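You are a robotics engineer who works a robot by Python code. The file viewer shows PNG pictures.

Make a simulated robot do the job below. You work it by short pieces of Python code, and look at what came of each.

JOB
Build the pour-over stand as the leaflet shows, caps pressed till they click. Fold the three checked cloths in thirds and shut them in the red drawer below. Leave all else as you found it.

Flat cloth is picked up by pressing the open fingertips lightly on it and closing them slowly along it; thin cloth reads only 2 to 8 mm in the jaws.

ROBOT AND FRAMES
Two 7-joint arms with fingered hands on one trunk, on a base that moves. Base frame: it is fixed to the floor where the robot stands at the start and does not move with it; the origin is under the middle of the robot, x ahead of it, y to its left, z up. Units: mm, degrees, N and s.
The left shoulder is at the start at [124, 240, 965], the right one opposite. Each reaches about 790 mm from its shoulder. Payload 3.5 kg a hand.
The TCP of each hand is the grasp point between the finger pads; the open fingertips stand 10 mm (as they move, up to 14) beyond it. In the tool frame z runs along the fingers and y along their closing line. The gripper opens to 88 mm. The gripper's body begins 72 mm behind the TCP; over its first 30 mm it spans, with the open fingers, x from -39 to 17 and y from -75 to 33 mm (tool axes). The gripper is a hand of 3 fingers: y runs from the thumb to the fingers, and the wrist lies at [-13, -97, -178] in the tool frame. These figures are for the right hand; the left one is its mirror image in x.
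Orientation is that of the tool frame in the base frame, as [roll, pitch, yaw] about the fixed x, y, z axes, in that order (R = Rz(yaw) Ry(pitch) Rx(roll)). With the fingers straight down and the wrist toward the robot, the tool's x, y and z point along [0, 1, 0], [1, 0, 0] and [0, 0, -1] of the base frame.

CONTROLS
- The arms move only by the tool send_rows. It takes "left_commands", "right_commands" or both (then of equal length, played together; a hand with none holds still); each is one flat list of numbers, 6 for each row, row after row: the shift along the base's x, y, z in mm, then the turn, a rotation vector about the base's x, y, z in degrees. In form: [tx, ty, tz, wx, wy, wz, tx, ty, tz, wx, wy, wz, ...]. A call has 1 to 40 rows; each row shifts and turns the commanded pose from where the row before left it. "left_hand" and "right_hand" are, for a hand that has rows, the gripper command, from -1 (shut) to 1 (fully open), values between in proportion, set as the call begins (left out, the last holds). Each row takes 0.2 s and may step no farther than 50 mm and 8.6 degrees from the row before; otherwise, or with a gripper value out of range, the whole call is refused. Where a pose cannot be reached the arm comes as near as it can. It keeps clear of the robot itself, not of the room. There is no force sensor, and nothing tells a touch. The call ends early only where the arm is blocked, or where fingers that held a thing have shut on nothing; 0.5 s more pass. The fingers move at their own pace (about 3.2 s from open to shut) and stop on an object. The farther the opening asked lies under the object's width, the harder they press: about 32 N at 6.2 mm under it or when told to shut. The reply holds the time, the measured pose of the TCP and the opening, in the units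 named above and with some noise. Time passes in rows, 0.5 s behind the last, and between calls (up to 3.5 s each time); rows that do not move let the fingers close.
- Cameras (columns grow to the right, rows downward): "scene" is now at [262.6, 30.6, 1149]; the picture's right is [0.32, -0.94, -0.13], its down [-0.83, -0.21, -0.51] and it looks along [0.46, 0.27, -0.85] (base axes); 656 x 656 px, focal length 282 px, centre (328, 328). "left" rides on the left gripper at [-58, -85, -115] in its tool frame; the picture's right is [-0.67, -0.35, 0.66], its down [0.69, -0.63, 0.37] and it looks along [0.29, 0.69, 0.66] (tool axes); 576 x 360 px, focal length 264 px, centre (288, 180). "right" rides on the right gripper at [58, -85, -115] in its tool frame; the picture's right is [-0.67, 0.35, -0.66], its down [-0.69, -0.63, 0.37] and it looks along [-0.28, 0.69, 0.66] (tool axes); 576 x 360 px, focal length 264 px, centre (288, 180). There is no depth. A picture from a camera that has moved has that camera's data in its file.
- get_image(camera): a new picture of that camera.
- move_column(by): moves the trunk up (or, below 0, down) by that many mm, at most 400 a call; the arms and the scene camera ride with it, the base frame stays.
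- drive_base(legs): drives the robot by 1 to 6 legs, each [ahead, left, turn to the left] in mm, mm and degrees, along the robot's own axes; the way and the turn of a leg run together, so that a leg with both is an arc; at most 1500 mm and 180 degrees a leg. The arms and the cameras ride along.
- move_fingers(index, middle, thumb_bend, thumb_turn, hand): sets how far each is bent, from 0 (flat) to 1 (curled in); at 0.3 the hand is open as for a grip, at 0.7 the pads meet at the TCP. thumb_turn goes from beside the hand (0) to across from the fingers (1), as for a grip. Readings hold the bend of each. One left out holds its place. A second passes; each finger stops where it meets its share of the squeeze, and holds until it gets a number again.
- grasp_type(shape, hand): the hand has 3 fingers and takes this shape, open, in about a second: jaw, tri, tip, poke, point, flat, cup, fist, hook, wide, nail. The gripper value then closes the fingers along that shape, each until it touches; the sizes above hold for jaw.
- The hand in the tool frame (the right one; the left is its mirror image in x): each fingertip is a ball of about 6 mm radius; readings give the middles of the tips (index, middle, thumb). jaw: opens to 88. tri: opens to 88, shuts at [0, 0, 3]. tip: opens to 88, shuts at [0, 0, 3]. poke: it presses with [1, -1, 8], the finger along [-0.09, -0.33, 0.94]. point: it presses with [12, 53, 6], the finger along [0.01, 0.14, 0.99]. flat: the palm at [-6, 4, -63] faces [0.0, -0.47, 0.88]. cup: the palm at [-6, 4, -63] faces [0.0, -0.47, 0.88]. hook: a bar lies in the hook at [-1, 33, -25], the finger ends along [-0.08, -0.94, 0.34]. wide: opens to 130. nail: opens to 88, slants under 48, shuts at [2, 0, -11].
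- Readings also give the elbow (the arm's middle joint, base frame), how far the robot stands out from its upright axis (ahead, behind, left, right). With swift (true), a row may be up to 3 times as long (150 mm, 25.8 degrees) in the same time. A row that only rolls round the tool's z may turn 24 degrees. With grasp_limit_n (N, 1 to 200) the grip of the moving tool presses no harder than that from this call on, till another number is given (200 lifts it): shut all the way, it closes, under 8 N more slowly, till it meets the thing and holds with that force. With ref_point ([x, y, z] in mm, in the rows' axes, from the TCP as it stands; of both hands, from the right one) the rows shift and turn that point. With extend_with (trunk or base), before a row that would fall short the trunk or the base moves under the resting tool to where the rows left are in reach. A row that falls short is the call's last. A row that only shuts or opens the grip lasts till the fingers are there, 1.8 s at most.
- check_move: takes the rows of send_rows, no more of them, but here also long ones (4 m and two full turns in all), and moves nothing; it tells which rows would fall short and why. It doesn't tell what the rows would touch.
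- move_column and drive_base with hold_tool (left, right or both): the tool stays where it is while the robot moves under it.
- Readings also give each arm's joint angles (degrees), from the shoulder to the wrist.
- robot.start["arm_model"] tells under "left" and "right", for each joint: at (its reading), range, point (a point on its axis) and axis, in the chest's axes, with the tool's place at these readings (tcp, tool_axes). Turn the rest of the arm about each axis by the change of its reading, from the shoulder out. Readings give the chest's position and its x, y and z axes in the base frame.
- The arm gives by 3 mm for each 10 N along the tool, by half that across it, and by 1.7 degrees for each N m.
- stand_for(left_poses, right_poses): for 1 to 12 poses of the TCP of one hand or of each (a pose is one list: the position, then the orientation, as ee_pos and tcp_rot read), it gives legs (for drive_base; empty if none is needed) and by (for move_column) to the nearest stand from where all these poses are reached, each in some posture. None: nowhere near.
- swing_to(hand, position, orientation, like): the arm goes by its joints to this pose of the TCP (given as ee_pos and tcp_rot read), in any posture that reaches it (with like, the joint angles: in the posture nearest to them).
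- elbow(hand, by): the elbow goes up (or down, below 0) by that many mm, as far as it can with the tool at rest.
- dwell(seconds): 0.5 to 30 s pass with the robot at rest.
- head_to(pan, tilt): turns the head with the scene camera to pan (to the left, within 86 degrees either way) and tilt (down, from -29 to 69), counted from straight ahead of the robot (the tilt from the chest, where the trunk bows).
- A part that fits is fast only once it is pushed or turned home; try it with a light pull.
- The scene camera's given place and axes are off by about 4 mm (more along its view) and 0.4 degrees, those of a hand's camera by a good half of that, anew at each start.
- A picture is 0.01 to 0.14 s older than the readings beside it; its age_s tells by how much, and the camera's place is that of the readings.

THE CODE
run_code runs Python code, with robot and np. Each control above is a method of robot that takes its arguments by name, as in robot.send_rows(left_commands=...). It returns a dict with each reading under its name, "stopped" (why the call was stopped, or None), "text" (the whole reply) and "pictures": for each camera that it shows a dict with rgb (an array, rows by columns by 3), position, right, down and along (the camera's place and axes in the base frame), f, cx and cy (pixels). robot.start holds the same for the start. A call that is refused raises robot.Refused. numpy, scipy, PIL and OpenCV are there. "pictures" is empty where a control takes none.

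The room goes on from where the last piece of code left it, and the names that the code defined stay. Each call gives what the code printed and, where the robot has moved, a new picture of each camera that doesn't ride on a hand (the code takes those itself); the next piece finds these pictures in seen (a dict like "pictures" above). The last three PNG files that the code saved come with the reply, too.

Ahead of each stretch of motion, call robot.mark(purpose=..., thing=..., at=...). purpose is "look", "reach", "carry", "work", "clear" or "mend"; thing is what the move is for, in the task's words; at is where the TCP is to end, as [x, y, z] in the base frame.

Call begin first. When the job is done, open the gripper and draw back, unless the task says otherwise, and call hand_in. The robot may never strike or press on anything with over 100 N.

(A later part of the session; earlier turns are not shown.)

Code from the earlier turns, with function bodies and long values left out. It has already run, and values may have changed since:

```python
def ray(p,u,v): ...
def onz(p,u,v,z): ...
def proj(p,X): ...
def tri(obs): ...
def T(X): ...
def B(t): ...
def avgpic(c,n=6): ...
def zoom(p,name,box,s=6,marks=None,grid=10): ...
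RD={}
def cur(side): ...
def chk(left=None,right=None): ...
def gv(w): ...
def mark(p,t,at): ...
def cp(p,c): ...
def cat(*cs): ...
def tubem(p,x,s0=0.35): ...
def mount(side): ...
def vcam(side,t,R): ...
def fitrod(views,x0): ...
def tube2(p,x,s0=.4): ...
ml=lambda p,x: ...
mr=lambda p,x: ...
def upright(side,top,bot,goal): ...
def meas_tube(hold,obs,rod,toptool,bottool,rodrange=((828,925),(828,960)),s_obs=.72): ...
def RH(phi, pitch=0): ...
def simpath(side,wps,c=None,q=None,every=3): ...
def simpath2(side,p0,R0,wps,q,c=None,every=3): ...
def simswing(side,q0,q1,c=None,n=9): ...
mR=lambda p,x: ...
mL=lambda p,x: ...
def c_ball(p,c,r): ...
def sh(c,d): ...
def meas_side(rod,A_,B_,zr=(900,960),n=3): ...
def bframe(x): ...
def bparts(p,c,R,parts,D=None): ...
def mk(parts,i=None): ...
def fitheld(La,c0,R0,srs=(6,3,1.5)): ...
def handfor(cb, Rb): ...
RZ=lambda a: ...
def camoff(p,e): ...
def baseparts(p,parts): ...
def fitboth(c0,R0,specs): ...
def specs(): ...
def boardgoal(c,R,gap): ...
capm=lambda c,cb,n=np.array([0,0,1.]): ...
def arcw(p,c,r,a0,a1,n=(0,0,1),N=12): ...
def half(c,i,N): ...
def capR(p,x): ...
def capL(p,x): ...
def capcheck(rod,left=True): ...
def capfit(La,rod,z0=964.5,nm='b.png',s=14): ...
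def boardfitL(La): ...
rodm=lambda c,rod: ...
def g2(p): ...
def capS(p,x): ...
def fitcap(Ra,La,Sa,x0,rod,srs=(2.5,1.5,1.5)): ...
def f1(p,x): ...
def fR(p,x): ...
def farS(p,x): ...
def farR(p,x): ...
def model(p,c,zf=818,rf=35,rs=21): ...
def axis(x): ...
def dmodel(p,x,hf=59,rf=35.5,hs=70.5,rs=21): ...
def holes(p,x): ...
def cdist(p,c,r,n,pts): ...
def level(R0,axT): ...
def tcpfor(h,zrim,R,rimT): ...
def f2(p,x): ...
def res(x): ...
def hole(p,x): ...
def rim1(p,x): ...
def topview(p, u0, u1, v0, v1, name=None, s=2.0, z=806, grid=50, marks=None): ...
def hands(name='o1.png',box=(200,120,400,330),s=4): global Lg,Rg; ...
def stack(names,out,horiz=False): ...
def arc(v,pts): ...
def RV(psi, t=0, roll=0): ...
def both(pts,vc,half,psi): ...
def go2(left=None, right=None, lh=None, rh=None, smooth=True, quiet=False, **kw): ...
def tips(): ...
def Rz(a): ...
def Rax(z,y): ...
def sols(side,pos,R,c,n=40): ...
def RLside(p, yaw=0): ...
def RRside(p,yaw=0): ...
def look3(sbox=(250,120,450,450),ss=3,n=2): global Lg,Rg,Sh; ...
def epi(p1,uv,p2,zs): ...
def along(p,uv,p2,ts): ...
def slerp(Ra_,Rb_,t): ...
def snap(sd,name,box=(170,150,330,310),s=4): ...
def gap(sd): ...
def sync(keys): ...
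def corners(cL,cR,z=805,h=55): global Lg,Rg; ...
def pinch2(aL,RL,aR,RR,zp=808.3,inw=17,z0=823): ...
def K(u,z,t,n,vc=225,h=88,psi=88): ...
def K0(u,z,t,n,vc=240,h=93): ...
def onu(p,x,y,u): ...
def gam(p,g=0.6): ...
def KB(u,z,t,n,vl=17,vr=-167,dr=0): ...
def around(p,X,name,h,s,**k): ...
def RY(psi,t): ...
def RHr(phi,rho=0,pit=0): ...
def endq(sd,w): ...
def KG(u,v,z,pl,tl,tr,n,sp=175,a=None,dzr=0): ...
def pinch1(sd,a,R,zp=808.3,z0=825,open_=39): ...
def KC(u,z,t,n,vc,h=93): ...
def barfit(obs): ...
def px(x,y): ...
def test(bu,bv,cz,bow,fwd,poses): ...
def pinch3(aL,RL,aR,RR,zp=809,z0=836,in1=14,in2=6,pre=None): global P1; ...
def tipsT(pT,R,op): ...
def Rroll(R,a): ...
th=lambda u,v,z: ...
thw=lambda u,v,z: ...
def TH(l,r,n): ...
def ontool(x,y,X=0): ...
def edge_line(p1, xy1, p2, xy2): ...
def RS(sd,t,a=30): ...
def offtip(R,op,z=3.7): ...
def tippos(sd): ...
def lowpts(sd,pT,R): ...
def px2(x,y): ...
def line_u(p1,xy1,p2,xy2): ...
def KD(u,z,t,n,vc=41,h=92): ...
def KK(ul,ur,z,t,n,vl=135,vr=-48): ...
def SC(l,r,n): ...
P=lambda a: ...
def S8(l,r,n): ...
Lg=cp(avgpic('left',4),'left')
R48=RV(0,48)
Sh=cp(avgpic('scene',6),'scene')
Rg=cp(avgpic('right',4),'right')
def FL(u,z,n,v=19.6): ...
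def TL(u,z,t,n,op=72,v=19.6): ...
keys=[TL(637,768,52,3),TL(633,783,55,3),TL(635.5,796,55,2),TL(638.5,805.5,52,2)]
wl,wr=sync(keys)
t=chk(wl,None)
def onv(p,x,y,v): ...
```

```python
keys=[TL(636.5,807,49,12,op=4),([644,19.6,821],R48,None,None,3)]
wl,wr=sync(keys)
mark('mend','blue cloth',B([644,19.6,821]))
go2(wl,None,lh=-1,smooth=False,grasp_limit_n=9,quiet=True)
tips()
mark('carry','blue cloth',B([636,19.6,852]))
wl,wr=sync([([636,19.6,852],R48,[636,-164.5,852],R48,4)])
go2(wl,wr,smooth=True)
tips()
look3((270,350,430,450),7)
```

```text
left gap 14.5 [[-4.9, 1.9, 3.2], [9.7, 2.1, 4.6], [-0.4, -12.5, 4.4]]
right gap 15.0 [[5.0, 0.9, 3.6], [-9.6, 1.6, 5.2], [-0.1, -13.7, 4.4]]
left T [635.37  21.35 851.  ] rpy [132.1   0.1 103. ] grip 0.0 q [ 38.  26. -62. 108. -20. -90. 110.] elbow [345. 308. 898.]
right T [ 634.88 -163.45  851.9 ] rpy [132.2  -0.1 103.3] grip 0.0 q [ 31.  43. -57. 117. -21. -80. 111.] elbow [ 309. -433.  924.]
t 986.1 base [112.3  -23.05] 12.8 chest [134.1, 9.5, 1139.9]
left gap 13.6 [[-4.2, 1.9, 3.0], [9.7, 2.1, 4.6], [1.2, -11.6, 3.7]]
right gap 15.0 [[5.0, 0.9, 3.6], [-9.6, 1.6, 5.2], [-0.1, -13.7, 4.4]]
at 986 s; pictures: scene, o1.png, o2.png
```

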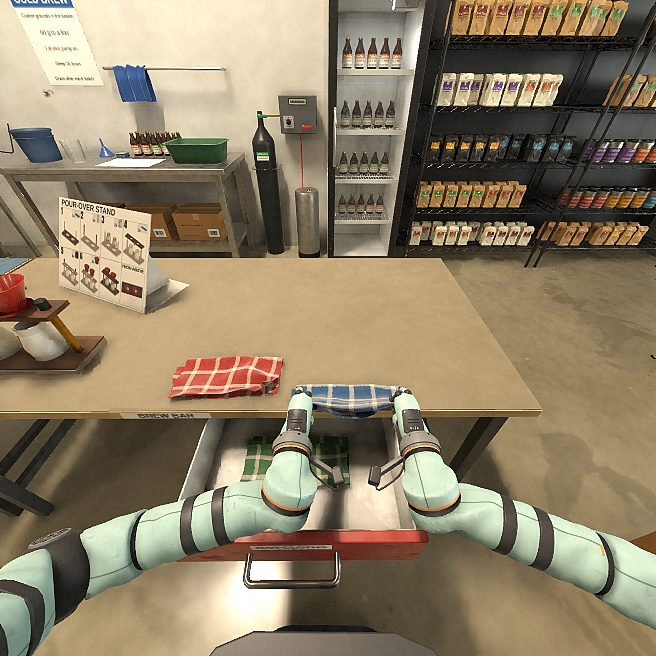

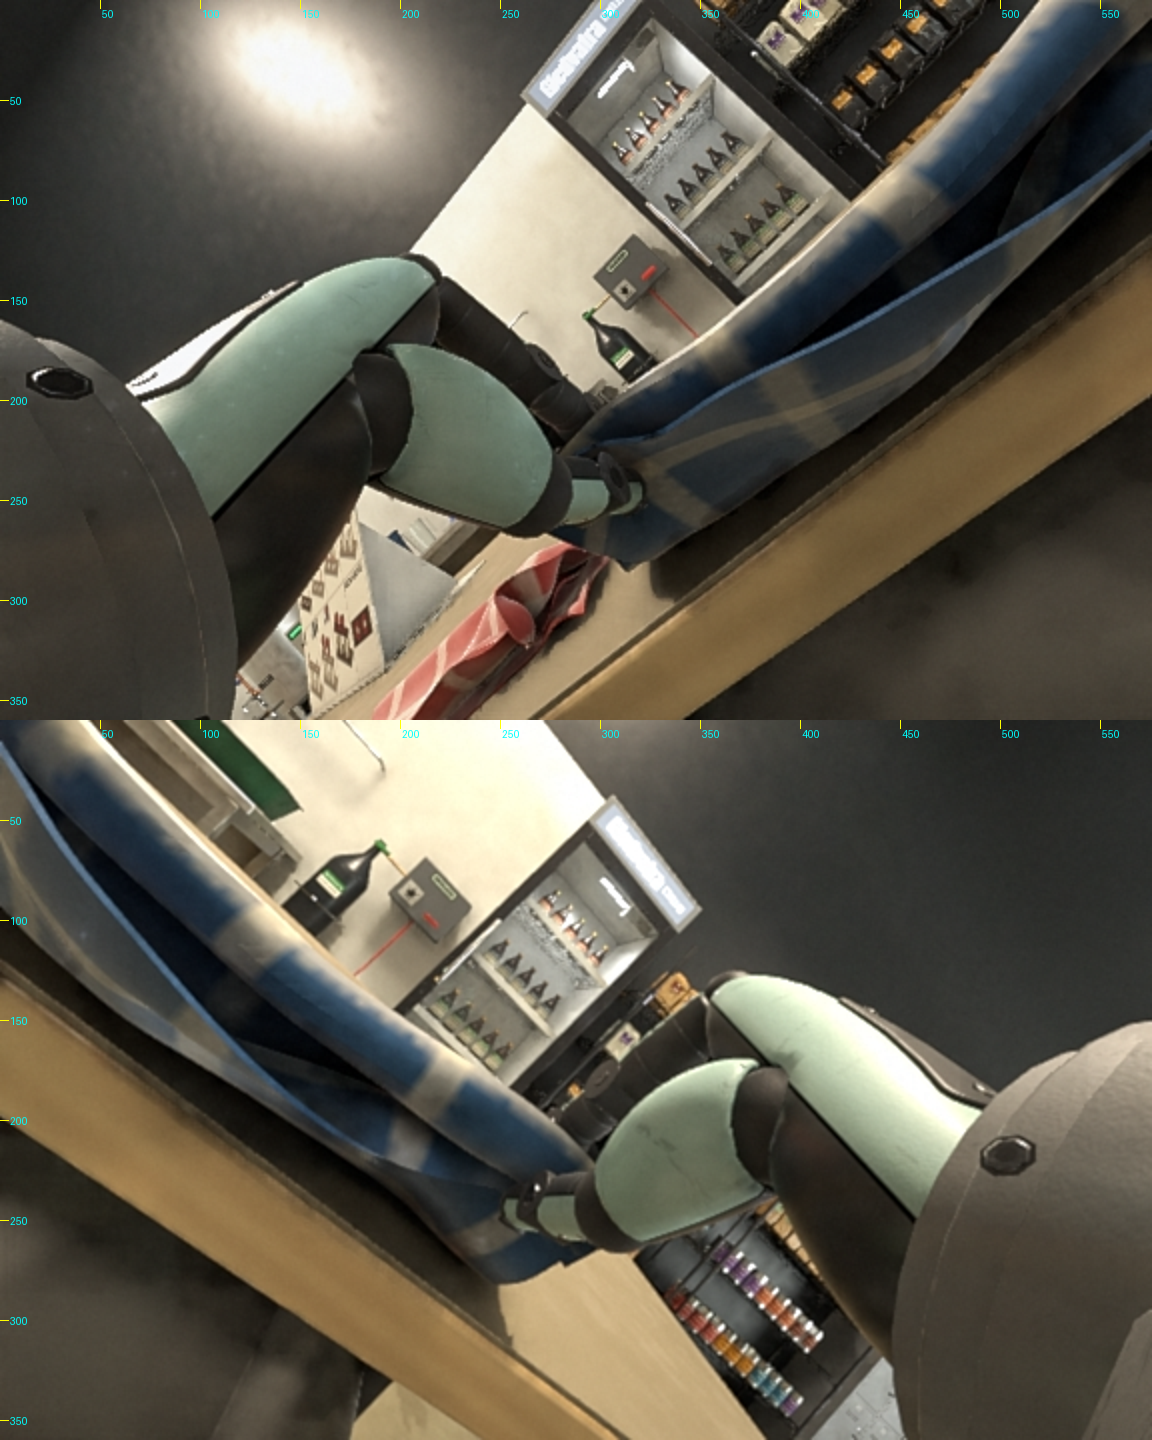

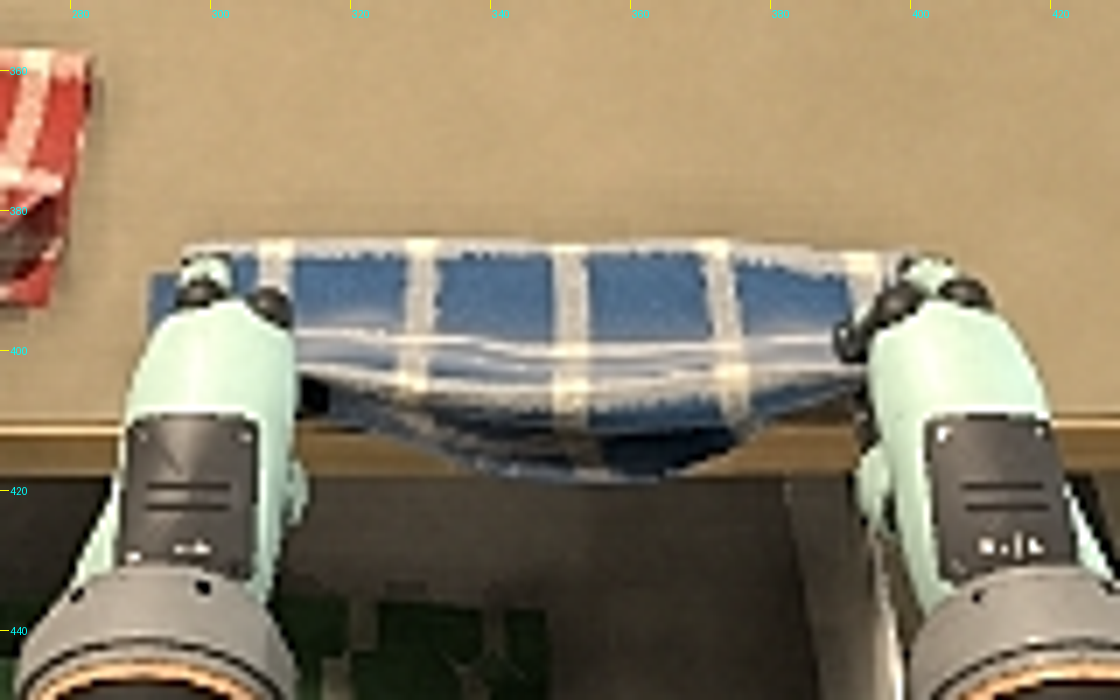

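```python
keys=[KD(640,900,36,4,vc=-71,h=93.5),KD(625,930,25,3,vc=-60,h=94),KD(565,888,15,5,vc=10,h=94),KD(520,828,8,5,vc=45,h=94),KD(503,780,8,4,vc=45,h=94)]
wl,wr=sync(keys)
t=chk(wl,wr)
```

```text
21 every row is in reach
left fingertips at the last pose, as now bent (base frame): [[461.0, 246.0, 777.0], [458.0, 260.0, 775.0], [448.0, 248.0, 774.0]]
right fingertips at the last pose, as now bent (base frame): [[500.0, 72.0, 777.0], [505.0, 59.0, 775.0], [488.0, 64.0, 774.0]]
at 986 s; pictures: scene
```

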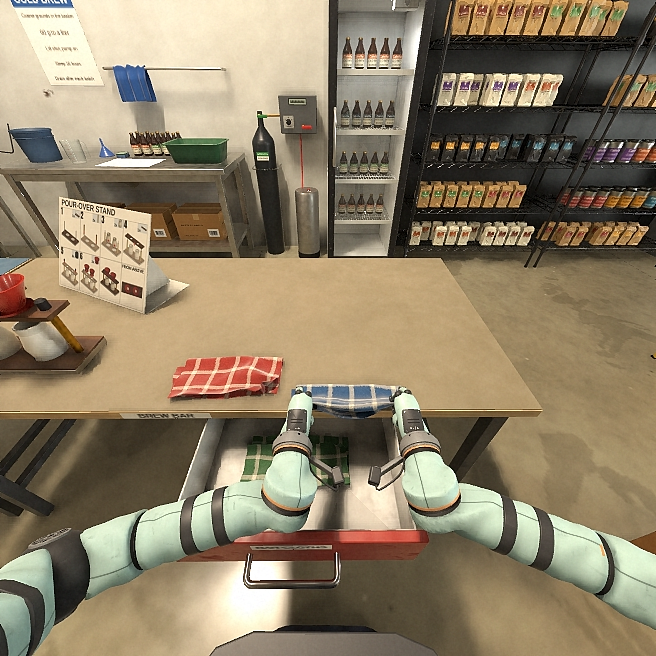

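```python
mark('carry','blue cloth',B([503,139,780]))
go2(wl,wr,smooth=True)
tips()
look3((200,400,420,580),5)
```

```text
left T [502.47 141.6  779.3 ] rpy [171.9   0.2 103.2] grip 0.0 q [ 13.  39. -40. 133.  24. -97.  87.] elbow [224. 389. 890.]
right T [501.11 -46.9  780.2 ] rpy [172.    0.2 103.3] grip 0.0 q [  31.   21.  -60.  120.   27. -118.  108.] elbow [ 309. -330.  873.]
t 991.1 base [112.3  -23.05] 12.8 chest [133.0, 10.3, 1140.1]
left gap 13.8 [[-4.2, 1.9, 3.0], [9.6, 1.3, 3.9], [0.9, -12.2, 3.8]]
right gap 14.6 [[5.0, 0.9, 3.6], [-9.2, 0.8, 4.8], [-0.1, -13.7, 4.4]]
at 992 s; pictures: scene, o1.png, o2.png
```

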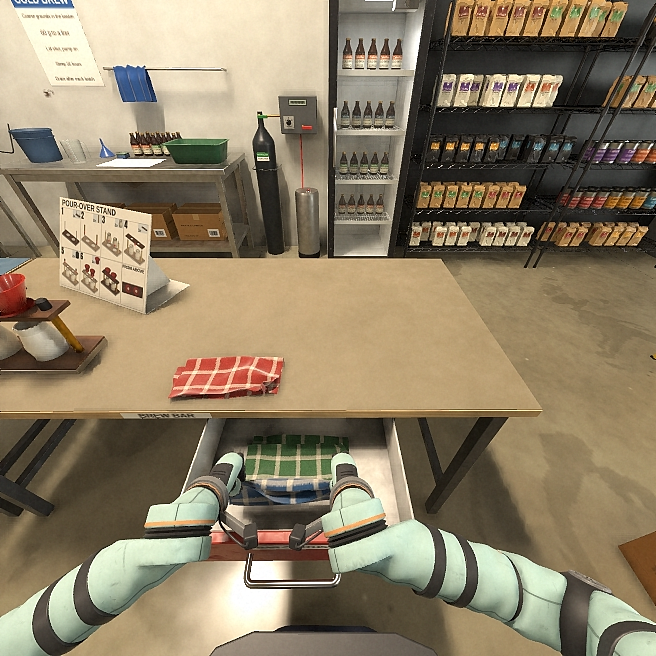

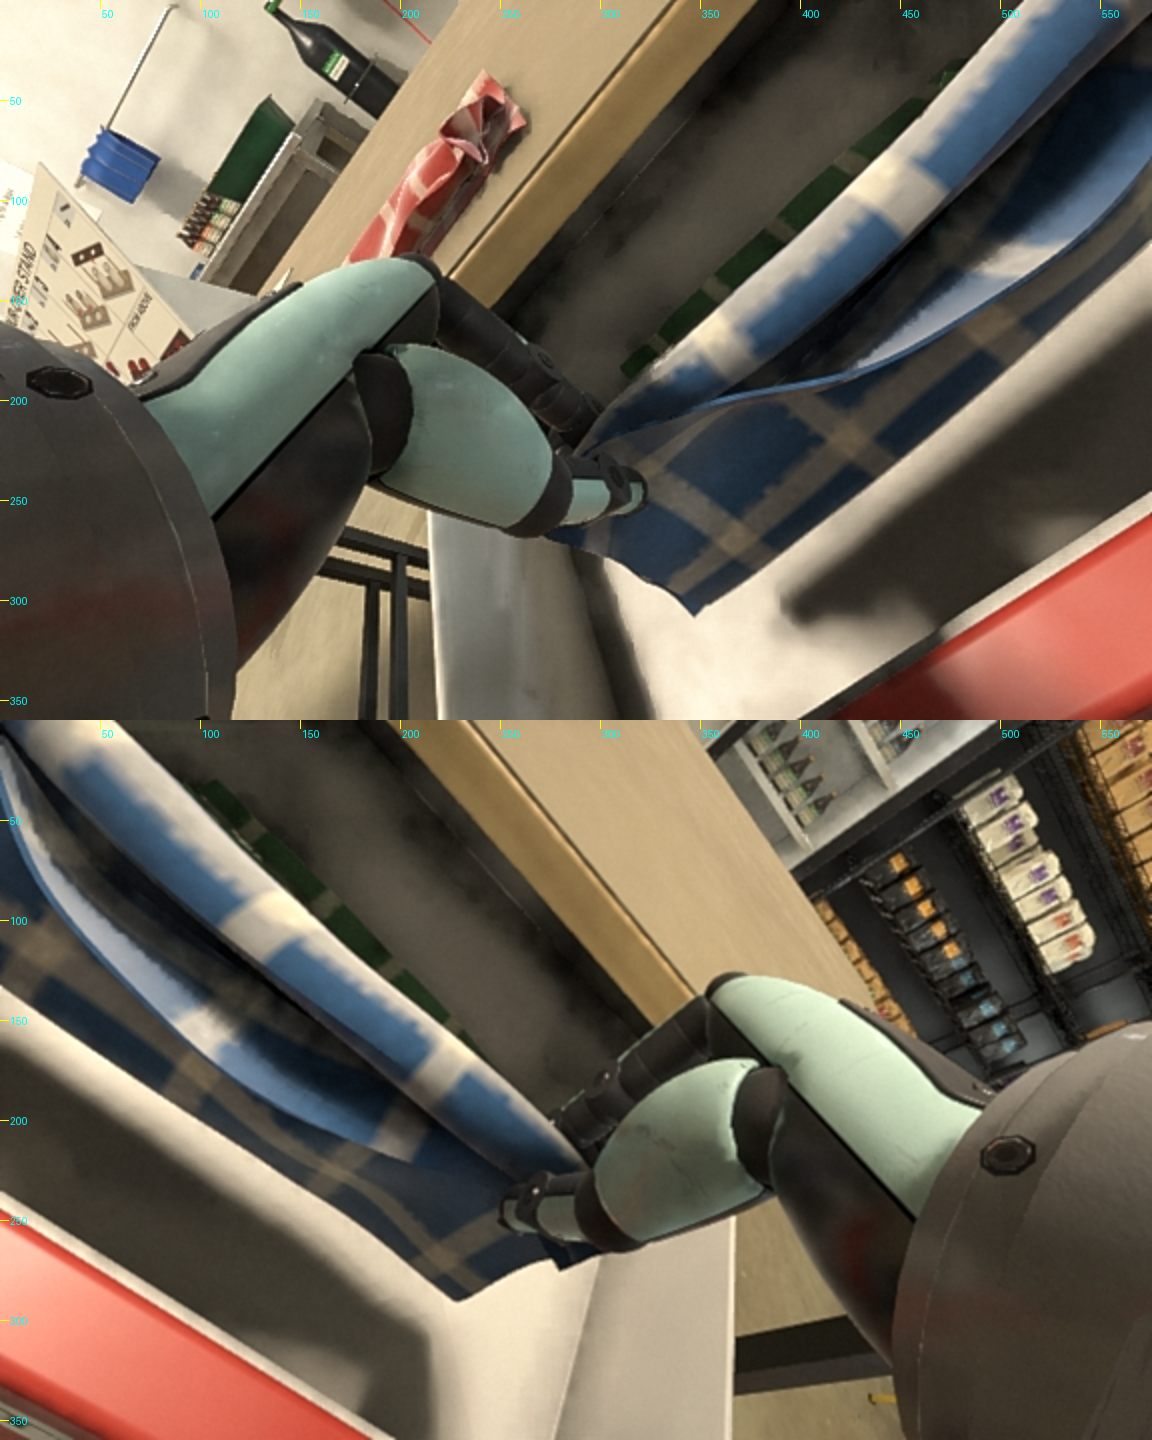

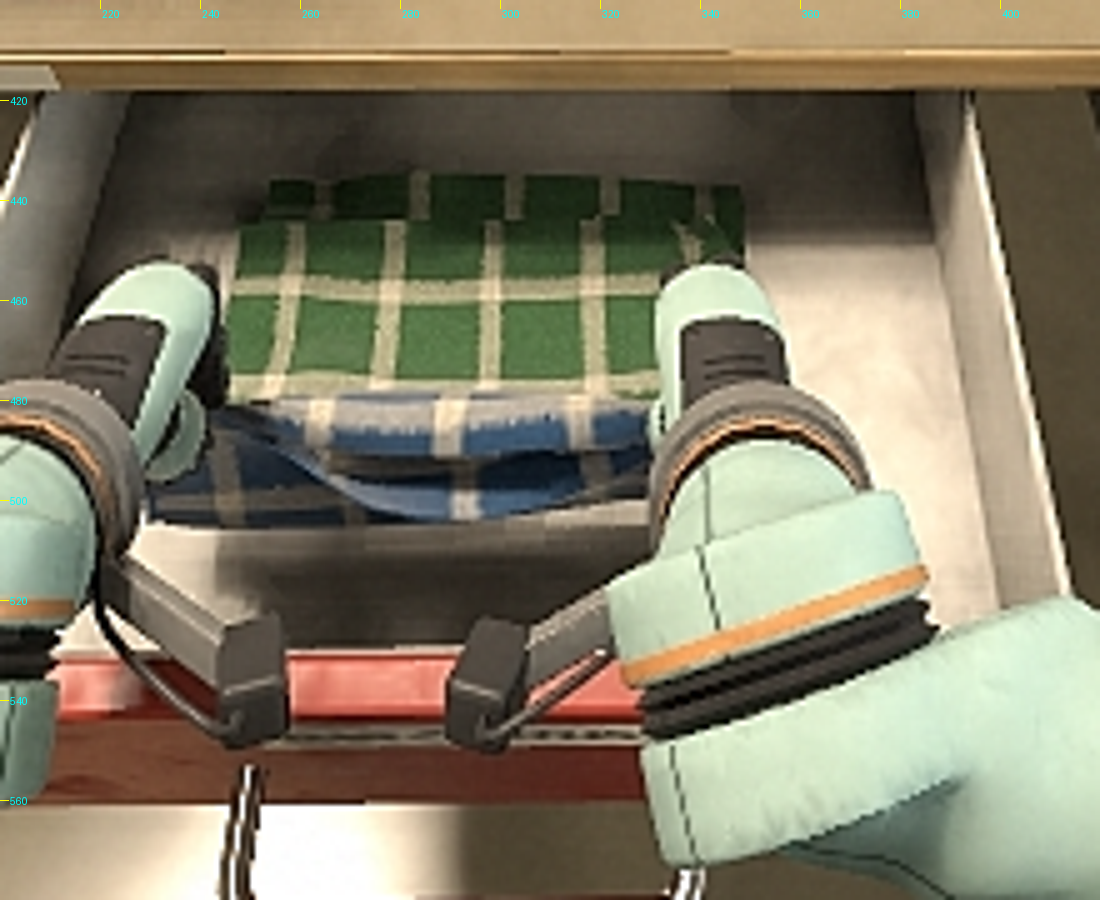

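```python
X,e=tri([(Lg,347,307),(Sh,229,504)]);print(T(X).round(0),e)
print(onu(Rg,229,290,495).round(0),onu(Rg,229,290,505).round(0))
keys=[KD(505,756,8,2,vc=45,h=94),KD(550,716,7,4,vc=45,h=94),KD(598,686,4,4,vc=45,h=94)]
wl,wr=sync(keys)
for sd,w in(('left',wl),('right',wr)):
    simpath2(sd,*cur(sd),w,np.array(RD[sd+'_joint angles']))
t=chk(wl,wr)
```

```text
[493. 182. 690.] [[-0.1, 1.0], [0.3, -0.3]]
[495. -74. 704.] [505. -82. 686.]
0 [502. 142. 779.] [ 13.  39. -40. 132.  24. -97.  87.] 0.0 elb [224. 389. 890.] wr [381. 155. 942.]
3 [516. 139. 746.] [ 15.  38. -43. 125.  20. -89.  86.] 0.0 elb [231. 386. 889.] wr [396. 152. 909.]
6 [550. 139. 716.] [ 19.  37. -44. 114.  19. -82.  85.] 0.0 elb [255. 378. 890.] wr [432. 152. 881.]
9 [586. 139. 694.] [ 25.  35. -45. 103.  22. -76.  82.] 0.0 elb [284. 365. 893.] wr [475. 152. 863.]
10 [598. 139. 686.] [ 27.  34. -45.  99.  23. -74.  80.] 0.0 elb [294. 360. 895.] wr [489. 152. 857.]
0 [501. -47. 780.] [  32.   21.  -60.  120.   27. -118.  108.] 0.0 elb [ 310. -329.  873.] wr [380. -60. 943.]
3 [516. -49. 746.] [  34.   23.  -63.  113.   24. -108.  108.] 0.0 elb [ 320. -337.  880.] wr [396. -62. 909.]
6 [550. -49. 716.] [ 38.  23. -64. 103.  23. -97. 107.] 0.0 elb [ 340. -334.  891.] wr [432. -62. 881.]
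9 [586. -49. 694.] [ 42.  22. -65.  92.  25. -88. 103.] 0.0 elb [ 361. -323.  903.] wr [475. -62. 863.]
10 [598. -49. 686.] [ 44.  21. -65.  88.  25. -85. 102.] 0.0 elb [ 368. -317.  907.] wr [489. -62. 857.]
10 every row is in reach
left fingertips at the last pose, as now bent (base frame): [[554.0, 266.0, 683.0], [550.0, 280.0, 682.0], [539.0, 268.0, 681.0]]
right fingertips at the last pose, as now bent (base frame): [[594.0, 92.0, 683.0], [597.0, 79.0, 681.0], [582.0, 84.0, 681.0]]
at 992 s; pictures: scene
```

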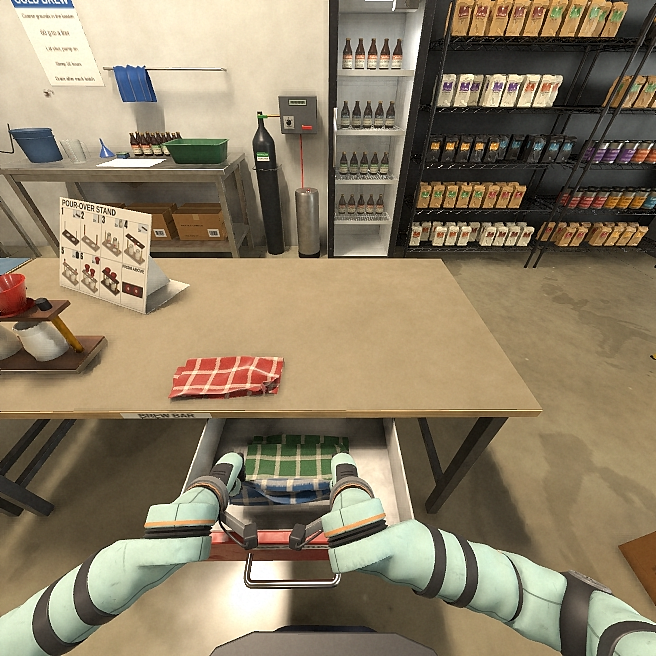

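```python
keys=[KD(512,752,8,2,vc=45,h=94),KD(556,721,7,4,vc=45,h=94),KD(603,686,4,4,vc=45,h=94)]
wl,wr=sync(keys)
mark('carry','blue cloth',B([603,139,686]))
go2(wl,wr,smooth=True)
tips()
look3((200,400,420,560),5)
```

```text
left T [602.22 141.39 684.9 ] rpy [175.6   0.  103.2] grip 0.0 q [ 27.  35. -45. 100.  22. -74.  81.] elbow [296. 361. 895.]
right T [601.57 -46.25 685.6 ] rpy [175.7   0.  103.1] grip 0.0 q [ 44.  21. -64.  88.  24. -86. 102.] elbow [ 369. -316.  906.]
t 994.8 base [112.3  -23.05] 12.8 chest [134.0, 10.5, 1139.5]
left gap 13.8 [[-4.2, 1.9, 3.0], [9.6, 1.3, 3.9], [0.9, -12.2, 3.8]]
right gap 14.6 [[5.0, 0.9, 3.6], [-9.2, 0.8, 4.8], [-0.1, -13.7, 4.4]]
at 995 s; pictures: scene, o1.png, o2.png
```

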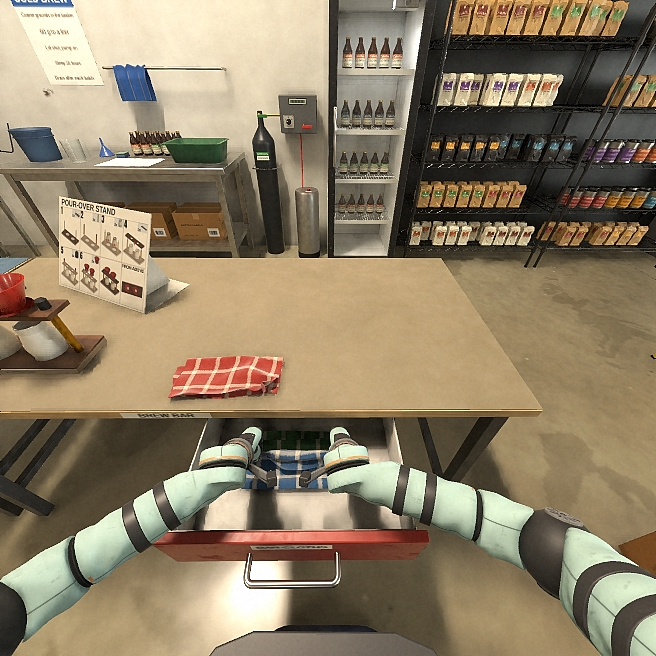

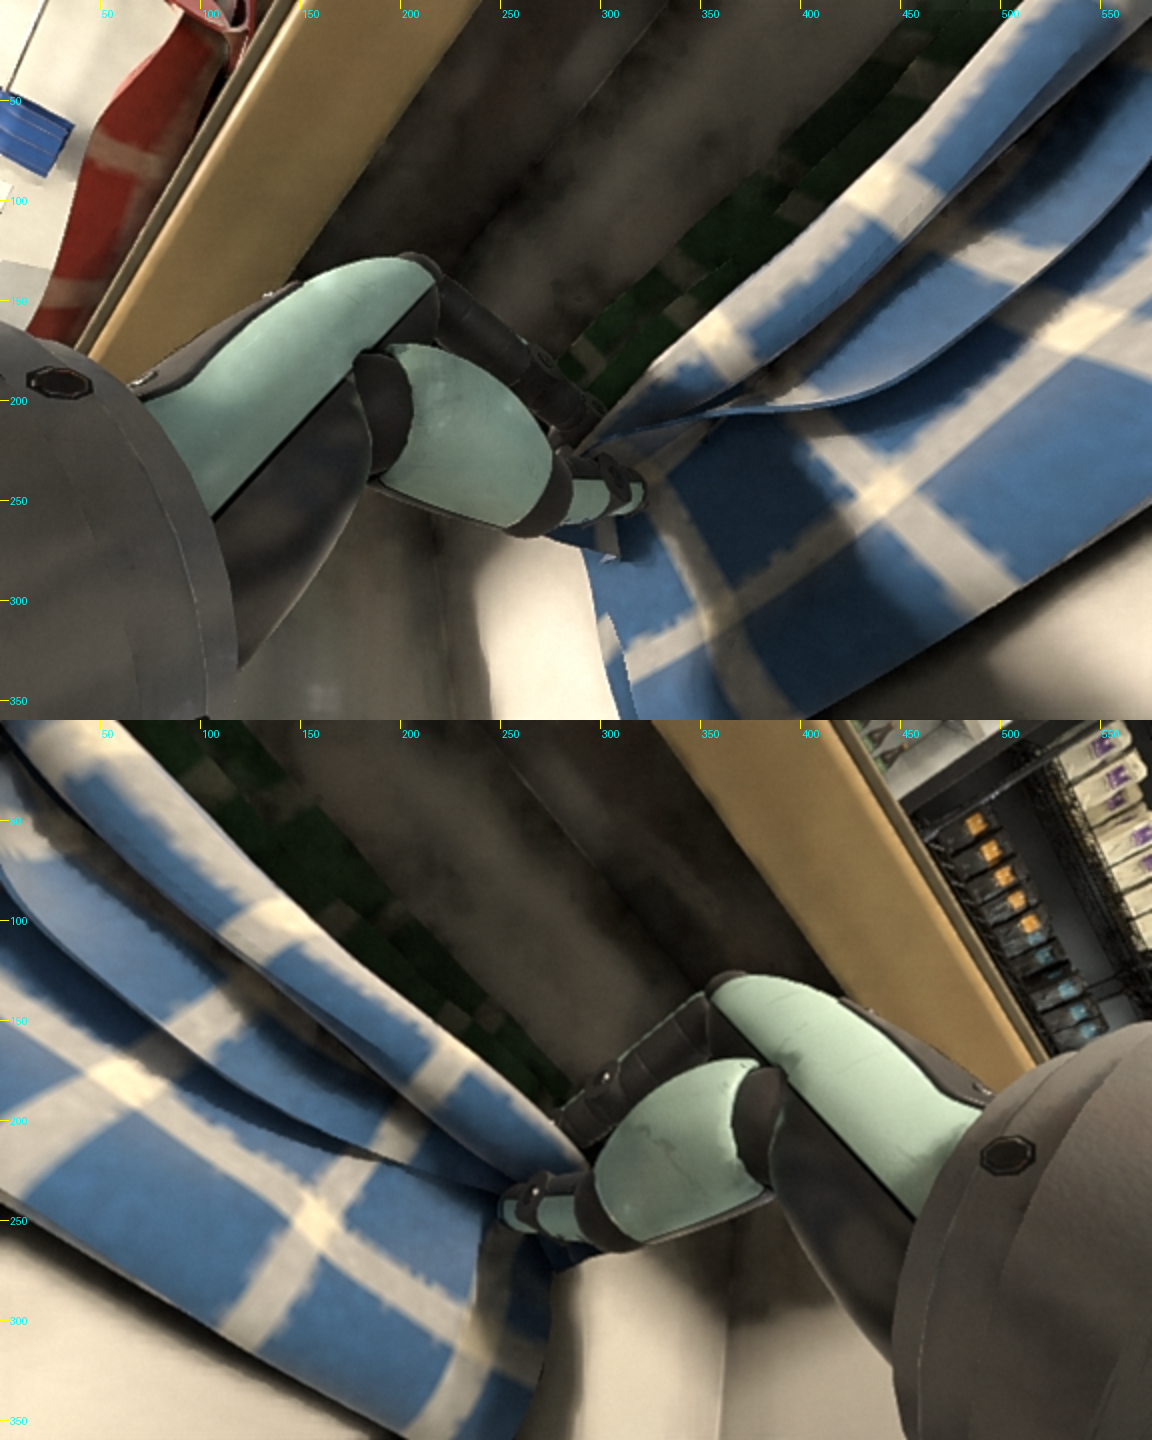

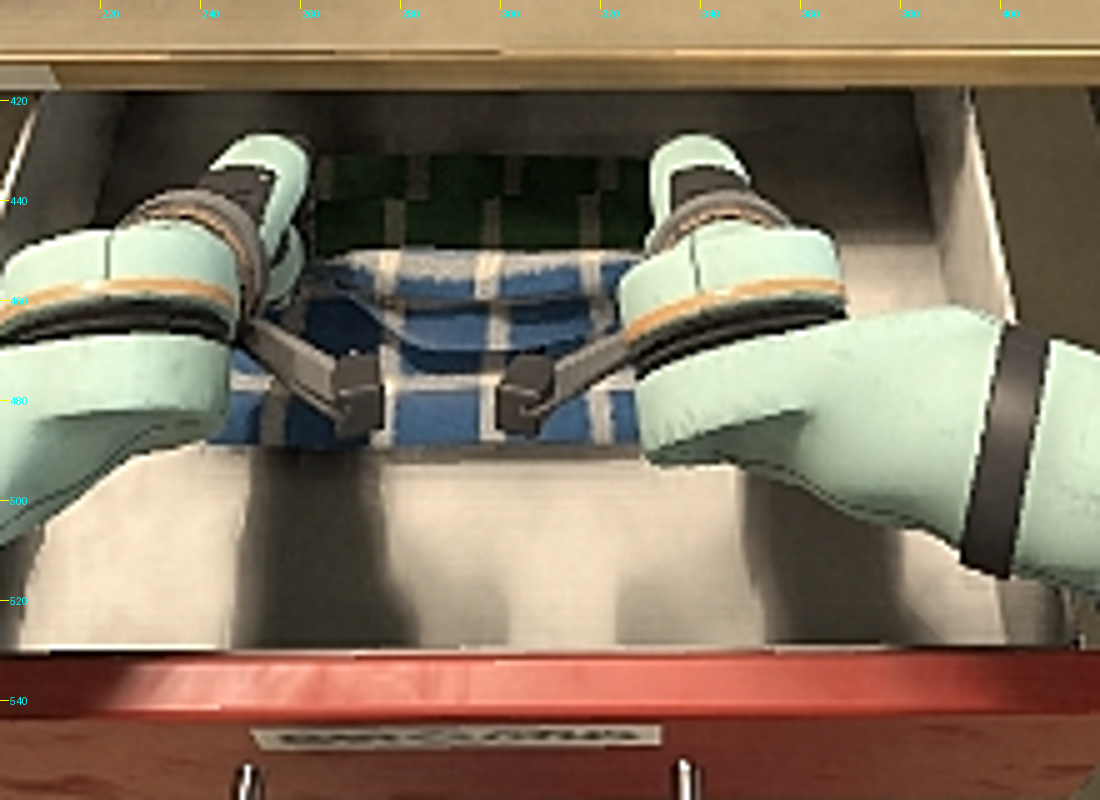

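```python
keys=[KD(606,687,5,2,vc=45,h=94),KD(615,689,8,5,vc=45,h=94),KD(615,690,8,2,vc=45,h=94),KD(612,714,8,3,vc=45,h=94)]
wl,wr=sync(keys)
mark('clear','blue cloth',B([612,139,714]))
go2(wl,wr,lh=gv(44),rh=gv(44),smooth=False)
look3((200,400,420,560),5)
```

```text
left T [609.19 140.89 709.8 ] rpy [172.2   0.2 103.2] grip 42.1 q [ 26.  35. -44. 104.  20. -75.  81.] elbow [293. 364. 896.]
right T [609.2 -47.  711.3] rpy [172.3   0.1 103.1] grip 42.8 q [ 44.  22. -64.  92.  24. -89. 103.] elbow [ 372. -321.  910.]
t 997.7 base [112.2  -23.03] 12.8 chest [133.9, 10.7, 1139.7]
at 998 s; pictures: scene, o1.png, o2.png
```

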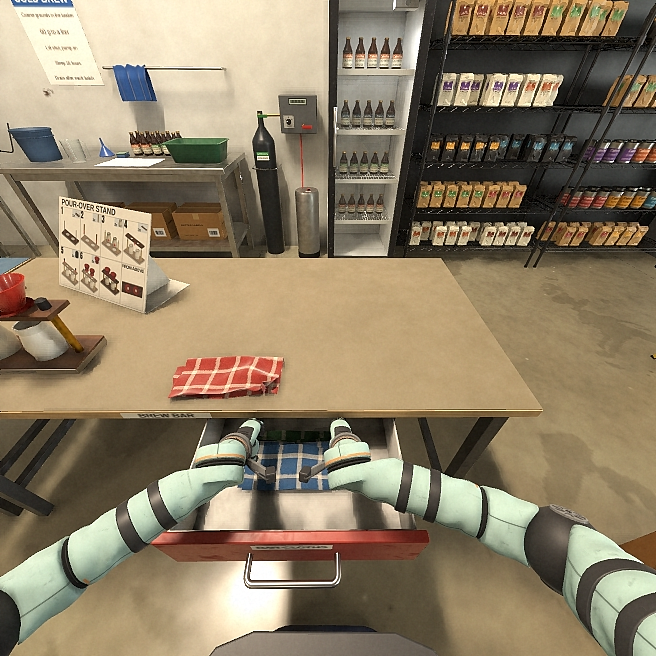

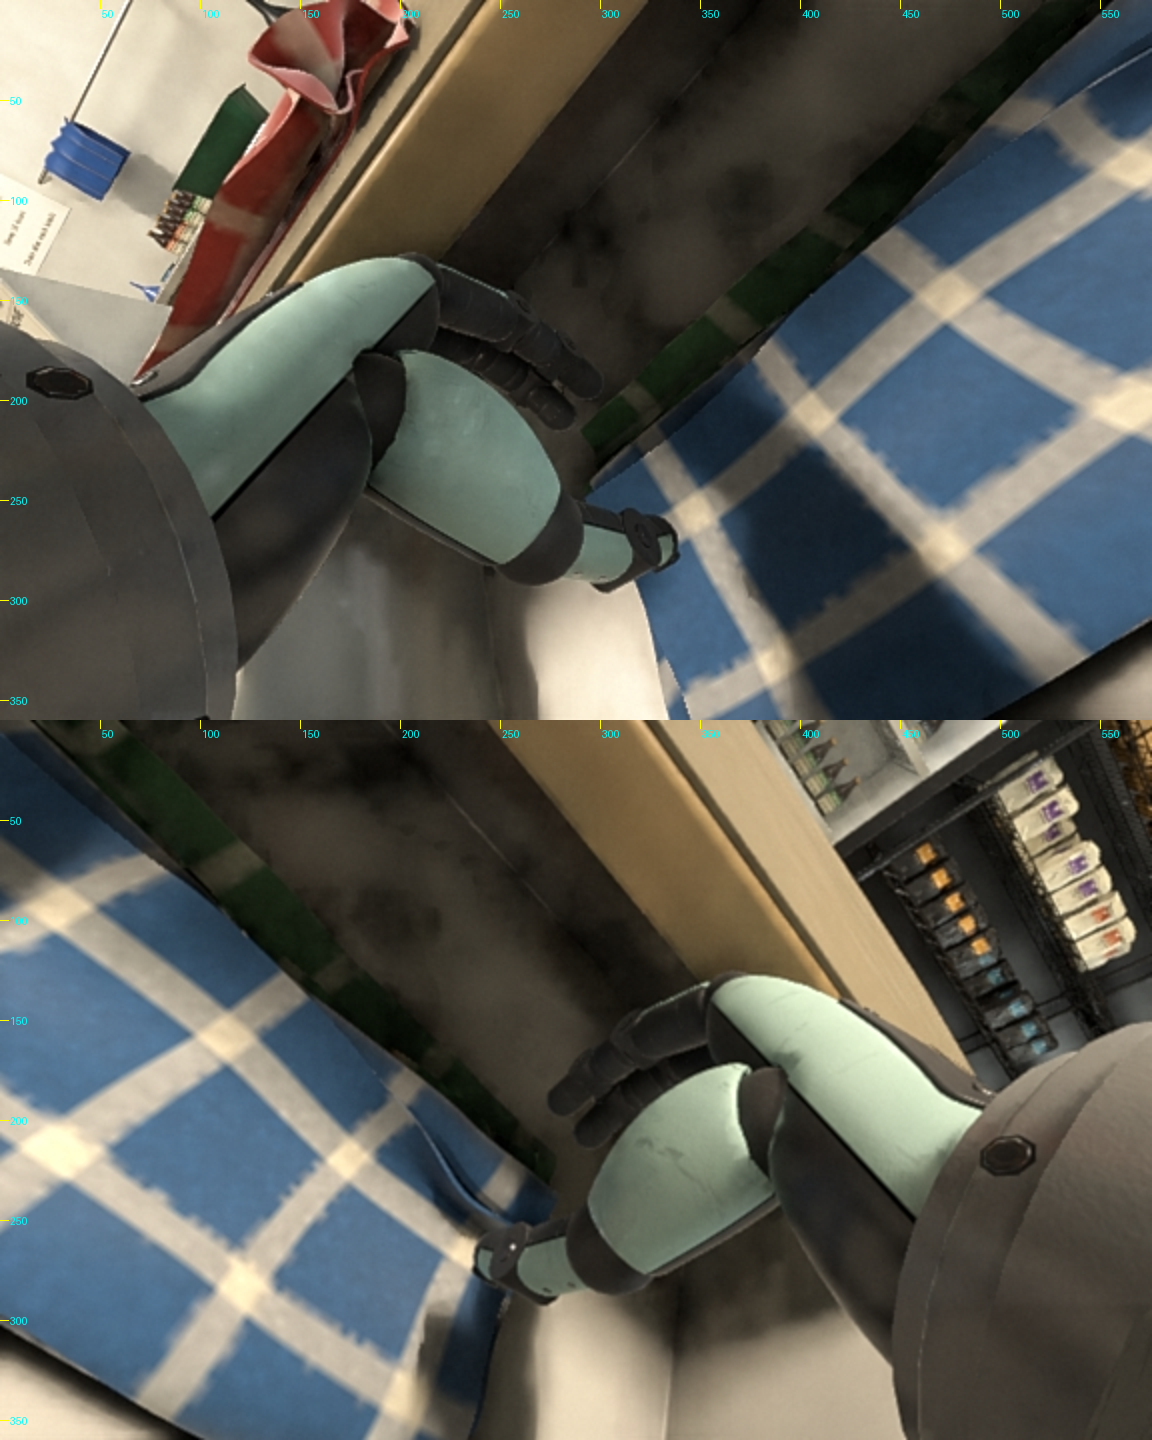

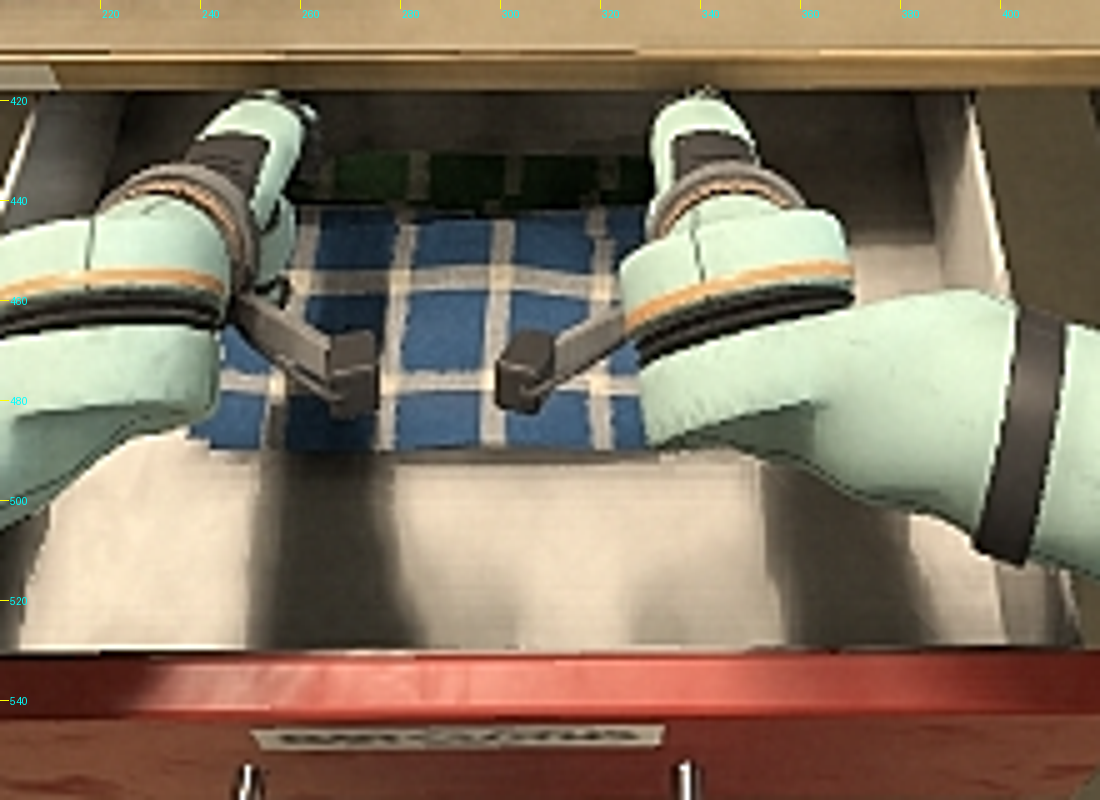

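```python
Rg=cp(avgpic('right',4),'right')
zoom(gam(Rg,0.55),'o2.png',(150,150,320,360),6,grid=20,marks=[proj(Rg,B(t)) for t in tippos('right')])
print(tippos('right'));tips()
for xy in [(205,197),(218,228),(240,250),(278,240),(255,225),(250,300),(235,355)]:
    print(xy,[T(onz(Rg,*xy,z)).round(0).tolist() for z in (672,685,700)])
```

```text
[array([637.6, -41.8, 712.1]), array([635.1, -55.6, 711.5]), array([580.3, -48.2, 704.7])]
left gap 57.0 [[-5.2, 27.9, 4.0], [9.6, 27.2, 2.8], [-0.4, -29.4, 3.0]]
right gap 56.5 [[5.2, 28.3, 3.0], [-8.6, 25.7, 3.3], [-1.2, -29.5, 2.7]]
(205, 197) [[624.0, -11.0, 672.0], [613.0, -9.0, 685.0], [601.0, -6.0, 700.0]]
(218, 228) [[612.0, -30.0, 672.0], [602.0, -26.0, 685.0], [591.0, -22.0, 700.0]]
(240, 250) [[610.0, -51.0, 672.0], [600.0, -46.0, 685.0], [589.0, -39.0, 700.0]]
(278, 240) [[640.0, -77.0, 672.0], [627.0, -69.0, 685.0], [614.0, -59.0, 700.0]]
(255, 225) [[635.0, -53.0, 672.0], [623.0, -47.0, 685.0], [610.0, -40.0, 700.0]]
(250, 300) [[586.0, -73.0, 672.0], [579.0, -65.0, 685.0], [570.0, -56.0, 700.0]]
(235, 355) [[556.0, -77.0, 672.0], [551.0, -69.0, 685.0], [546.0, -60.0, 700.0]]
at 998 s; pictures: o2.png
```

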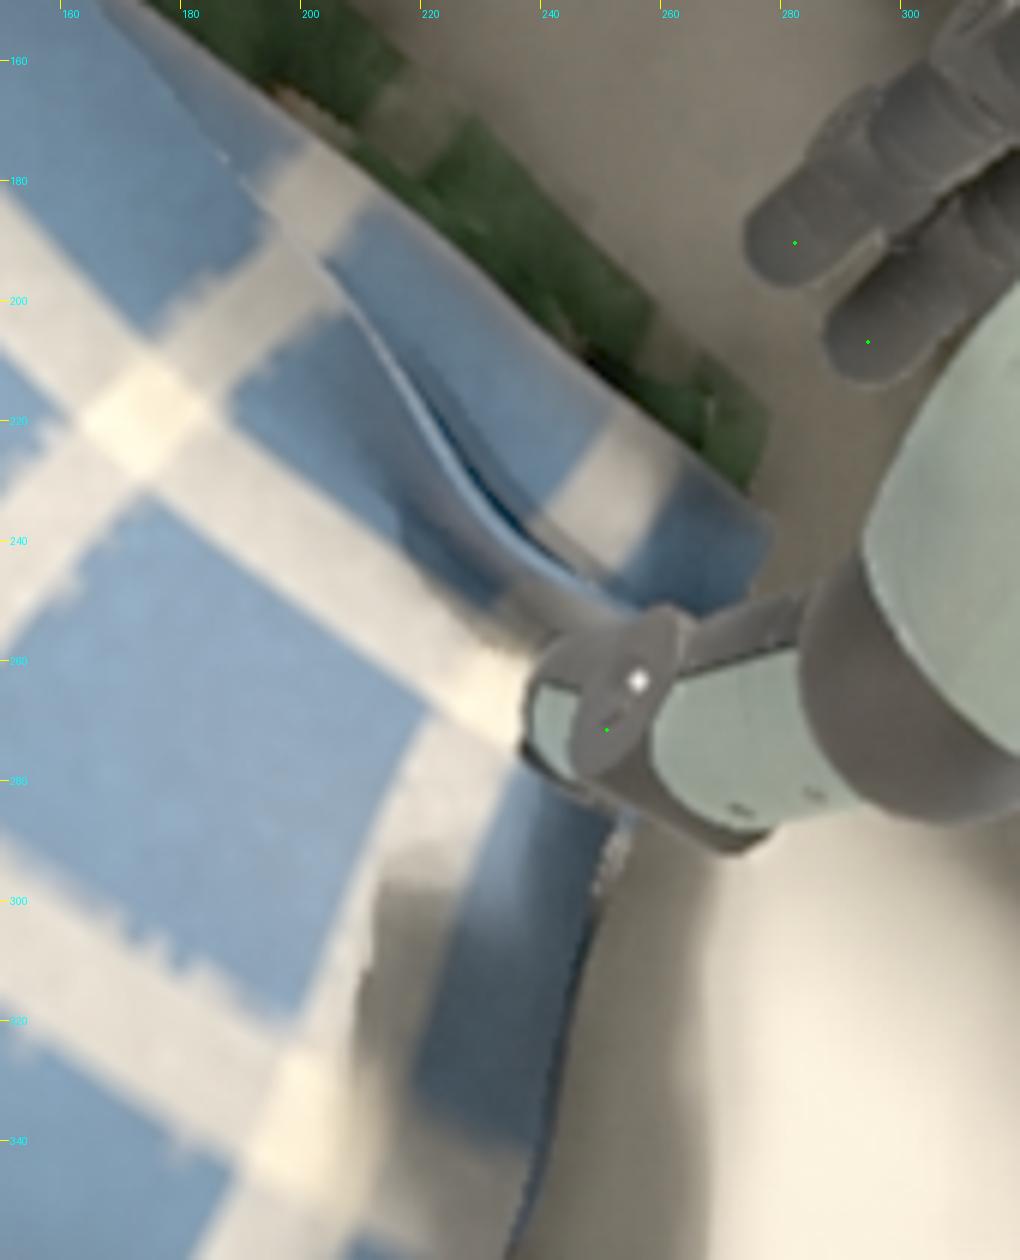

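```python
keys=[([590,139,718],RV(0,8),[592,-50,713],RV(0,6),2),([565,139,750],RV(0,9),[566,-52,712],RV(0,0),3),([552,150,810],RV(0,14),None,None,3),([560,175,880],RV(0,24),None,None,4)]
wl,wr=sync(keys)
t=chk(wl,wr)
if 'every row' in t:
    mark('clear','blue cloth',B([560,175,880]))
    go2(wl,wr,smooth=True)
    look3((200,400,420,560),5)
```

```text
12 every row is in reach
left fingertips at the last pose, as now bent (base frame): [[535.0, 299.0, 891.0], [531.0, 312.0, 891.0], [483.0, 292.0, 868.0]]
right fingertips at the last pose, as now bent (base frame): [[591.0, 89.0, 712.0], [592.0, 75.0, 712.0], [536.0, 71.0, 711.0]]
left T [559.14 176.87 878.5 ] rpy [155.9   0.1 102.9] grip 44.6 q [ 17.  47. -32. 139.  22. -92.  86.] elbow [247. 423. 924.]
right T [564.85 -49.62 711.7 ] rpy [179.9   0.1 103.1] grip 44.6 q [ 41.  23. -62.  99.  32. -97. 103.] elbow [ 357. -328.  902.]
t 1001.0 base [112.3  -23.05] 12.8 chest [133.3, 10.6, 1140.5]
at 1001 s; pictures: scene, o1.png, o2.png
```

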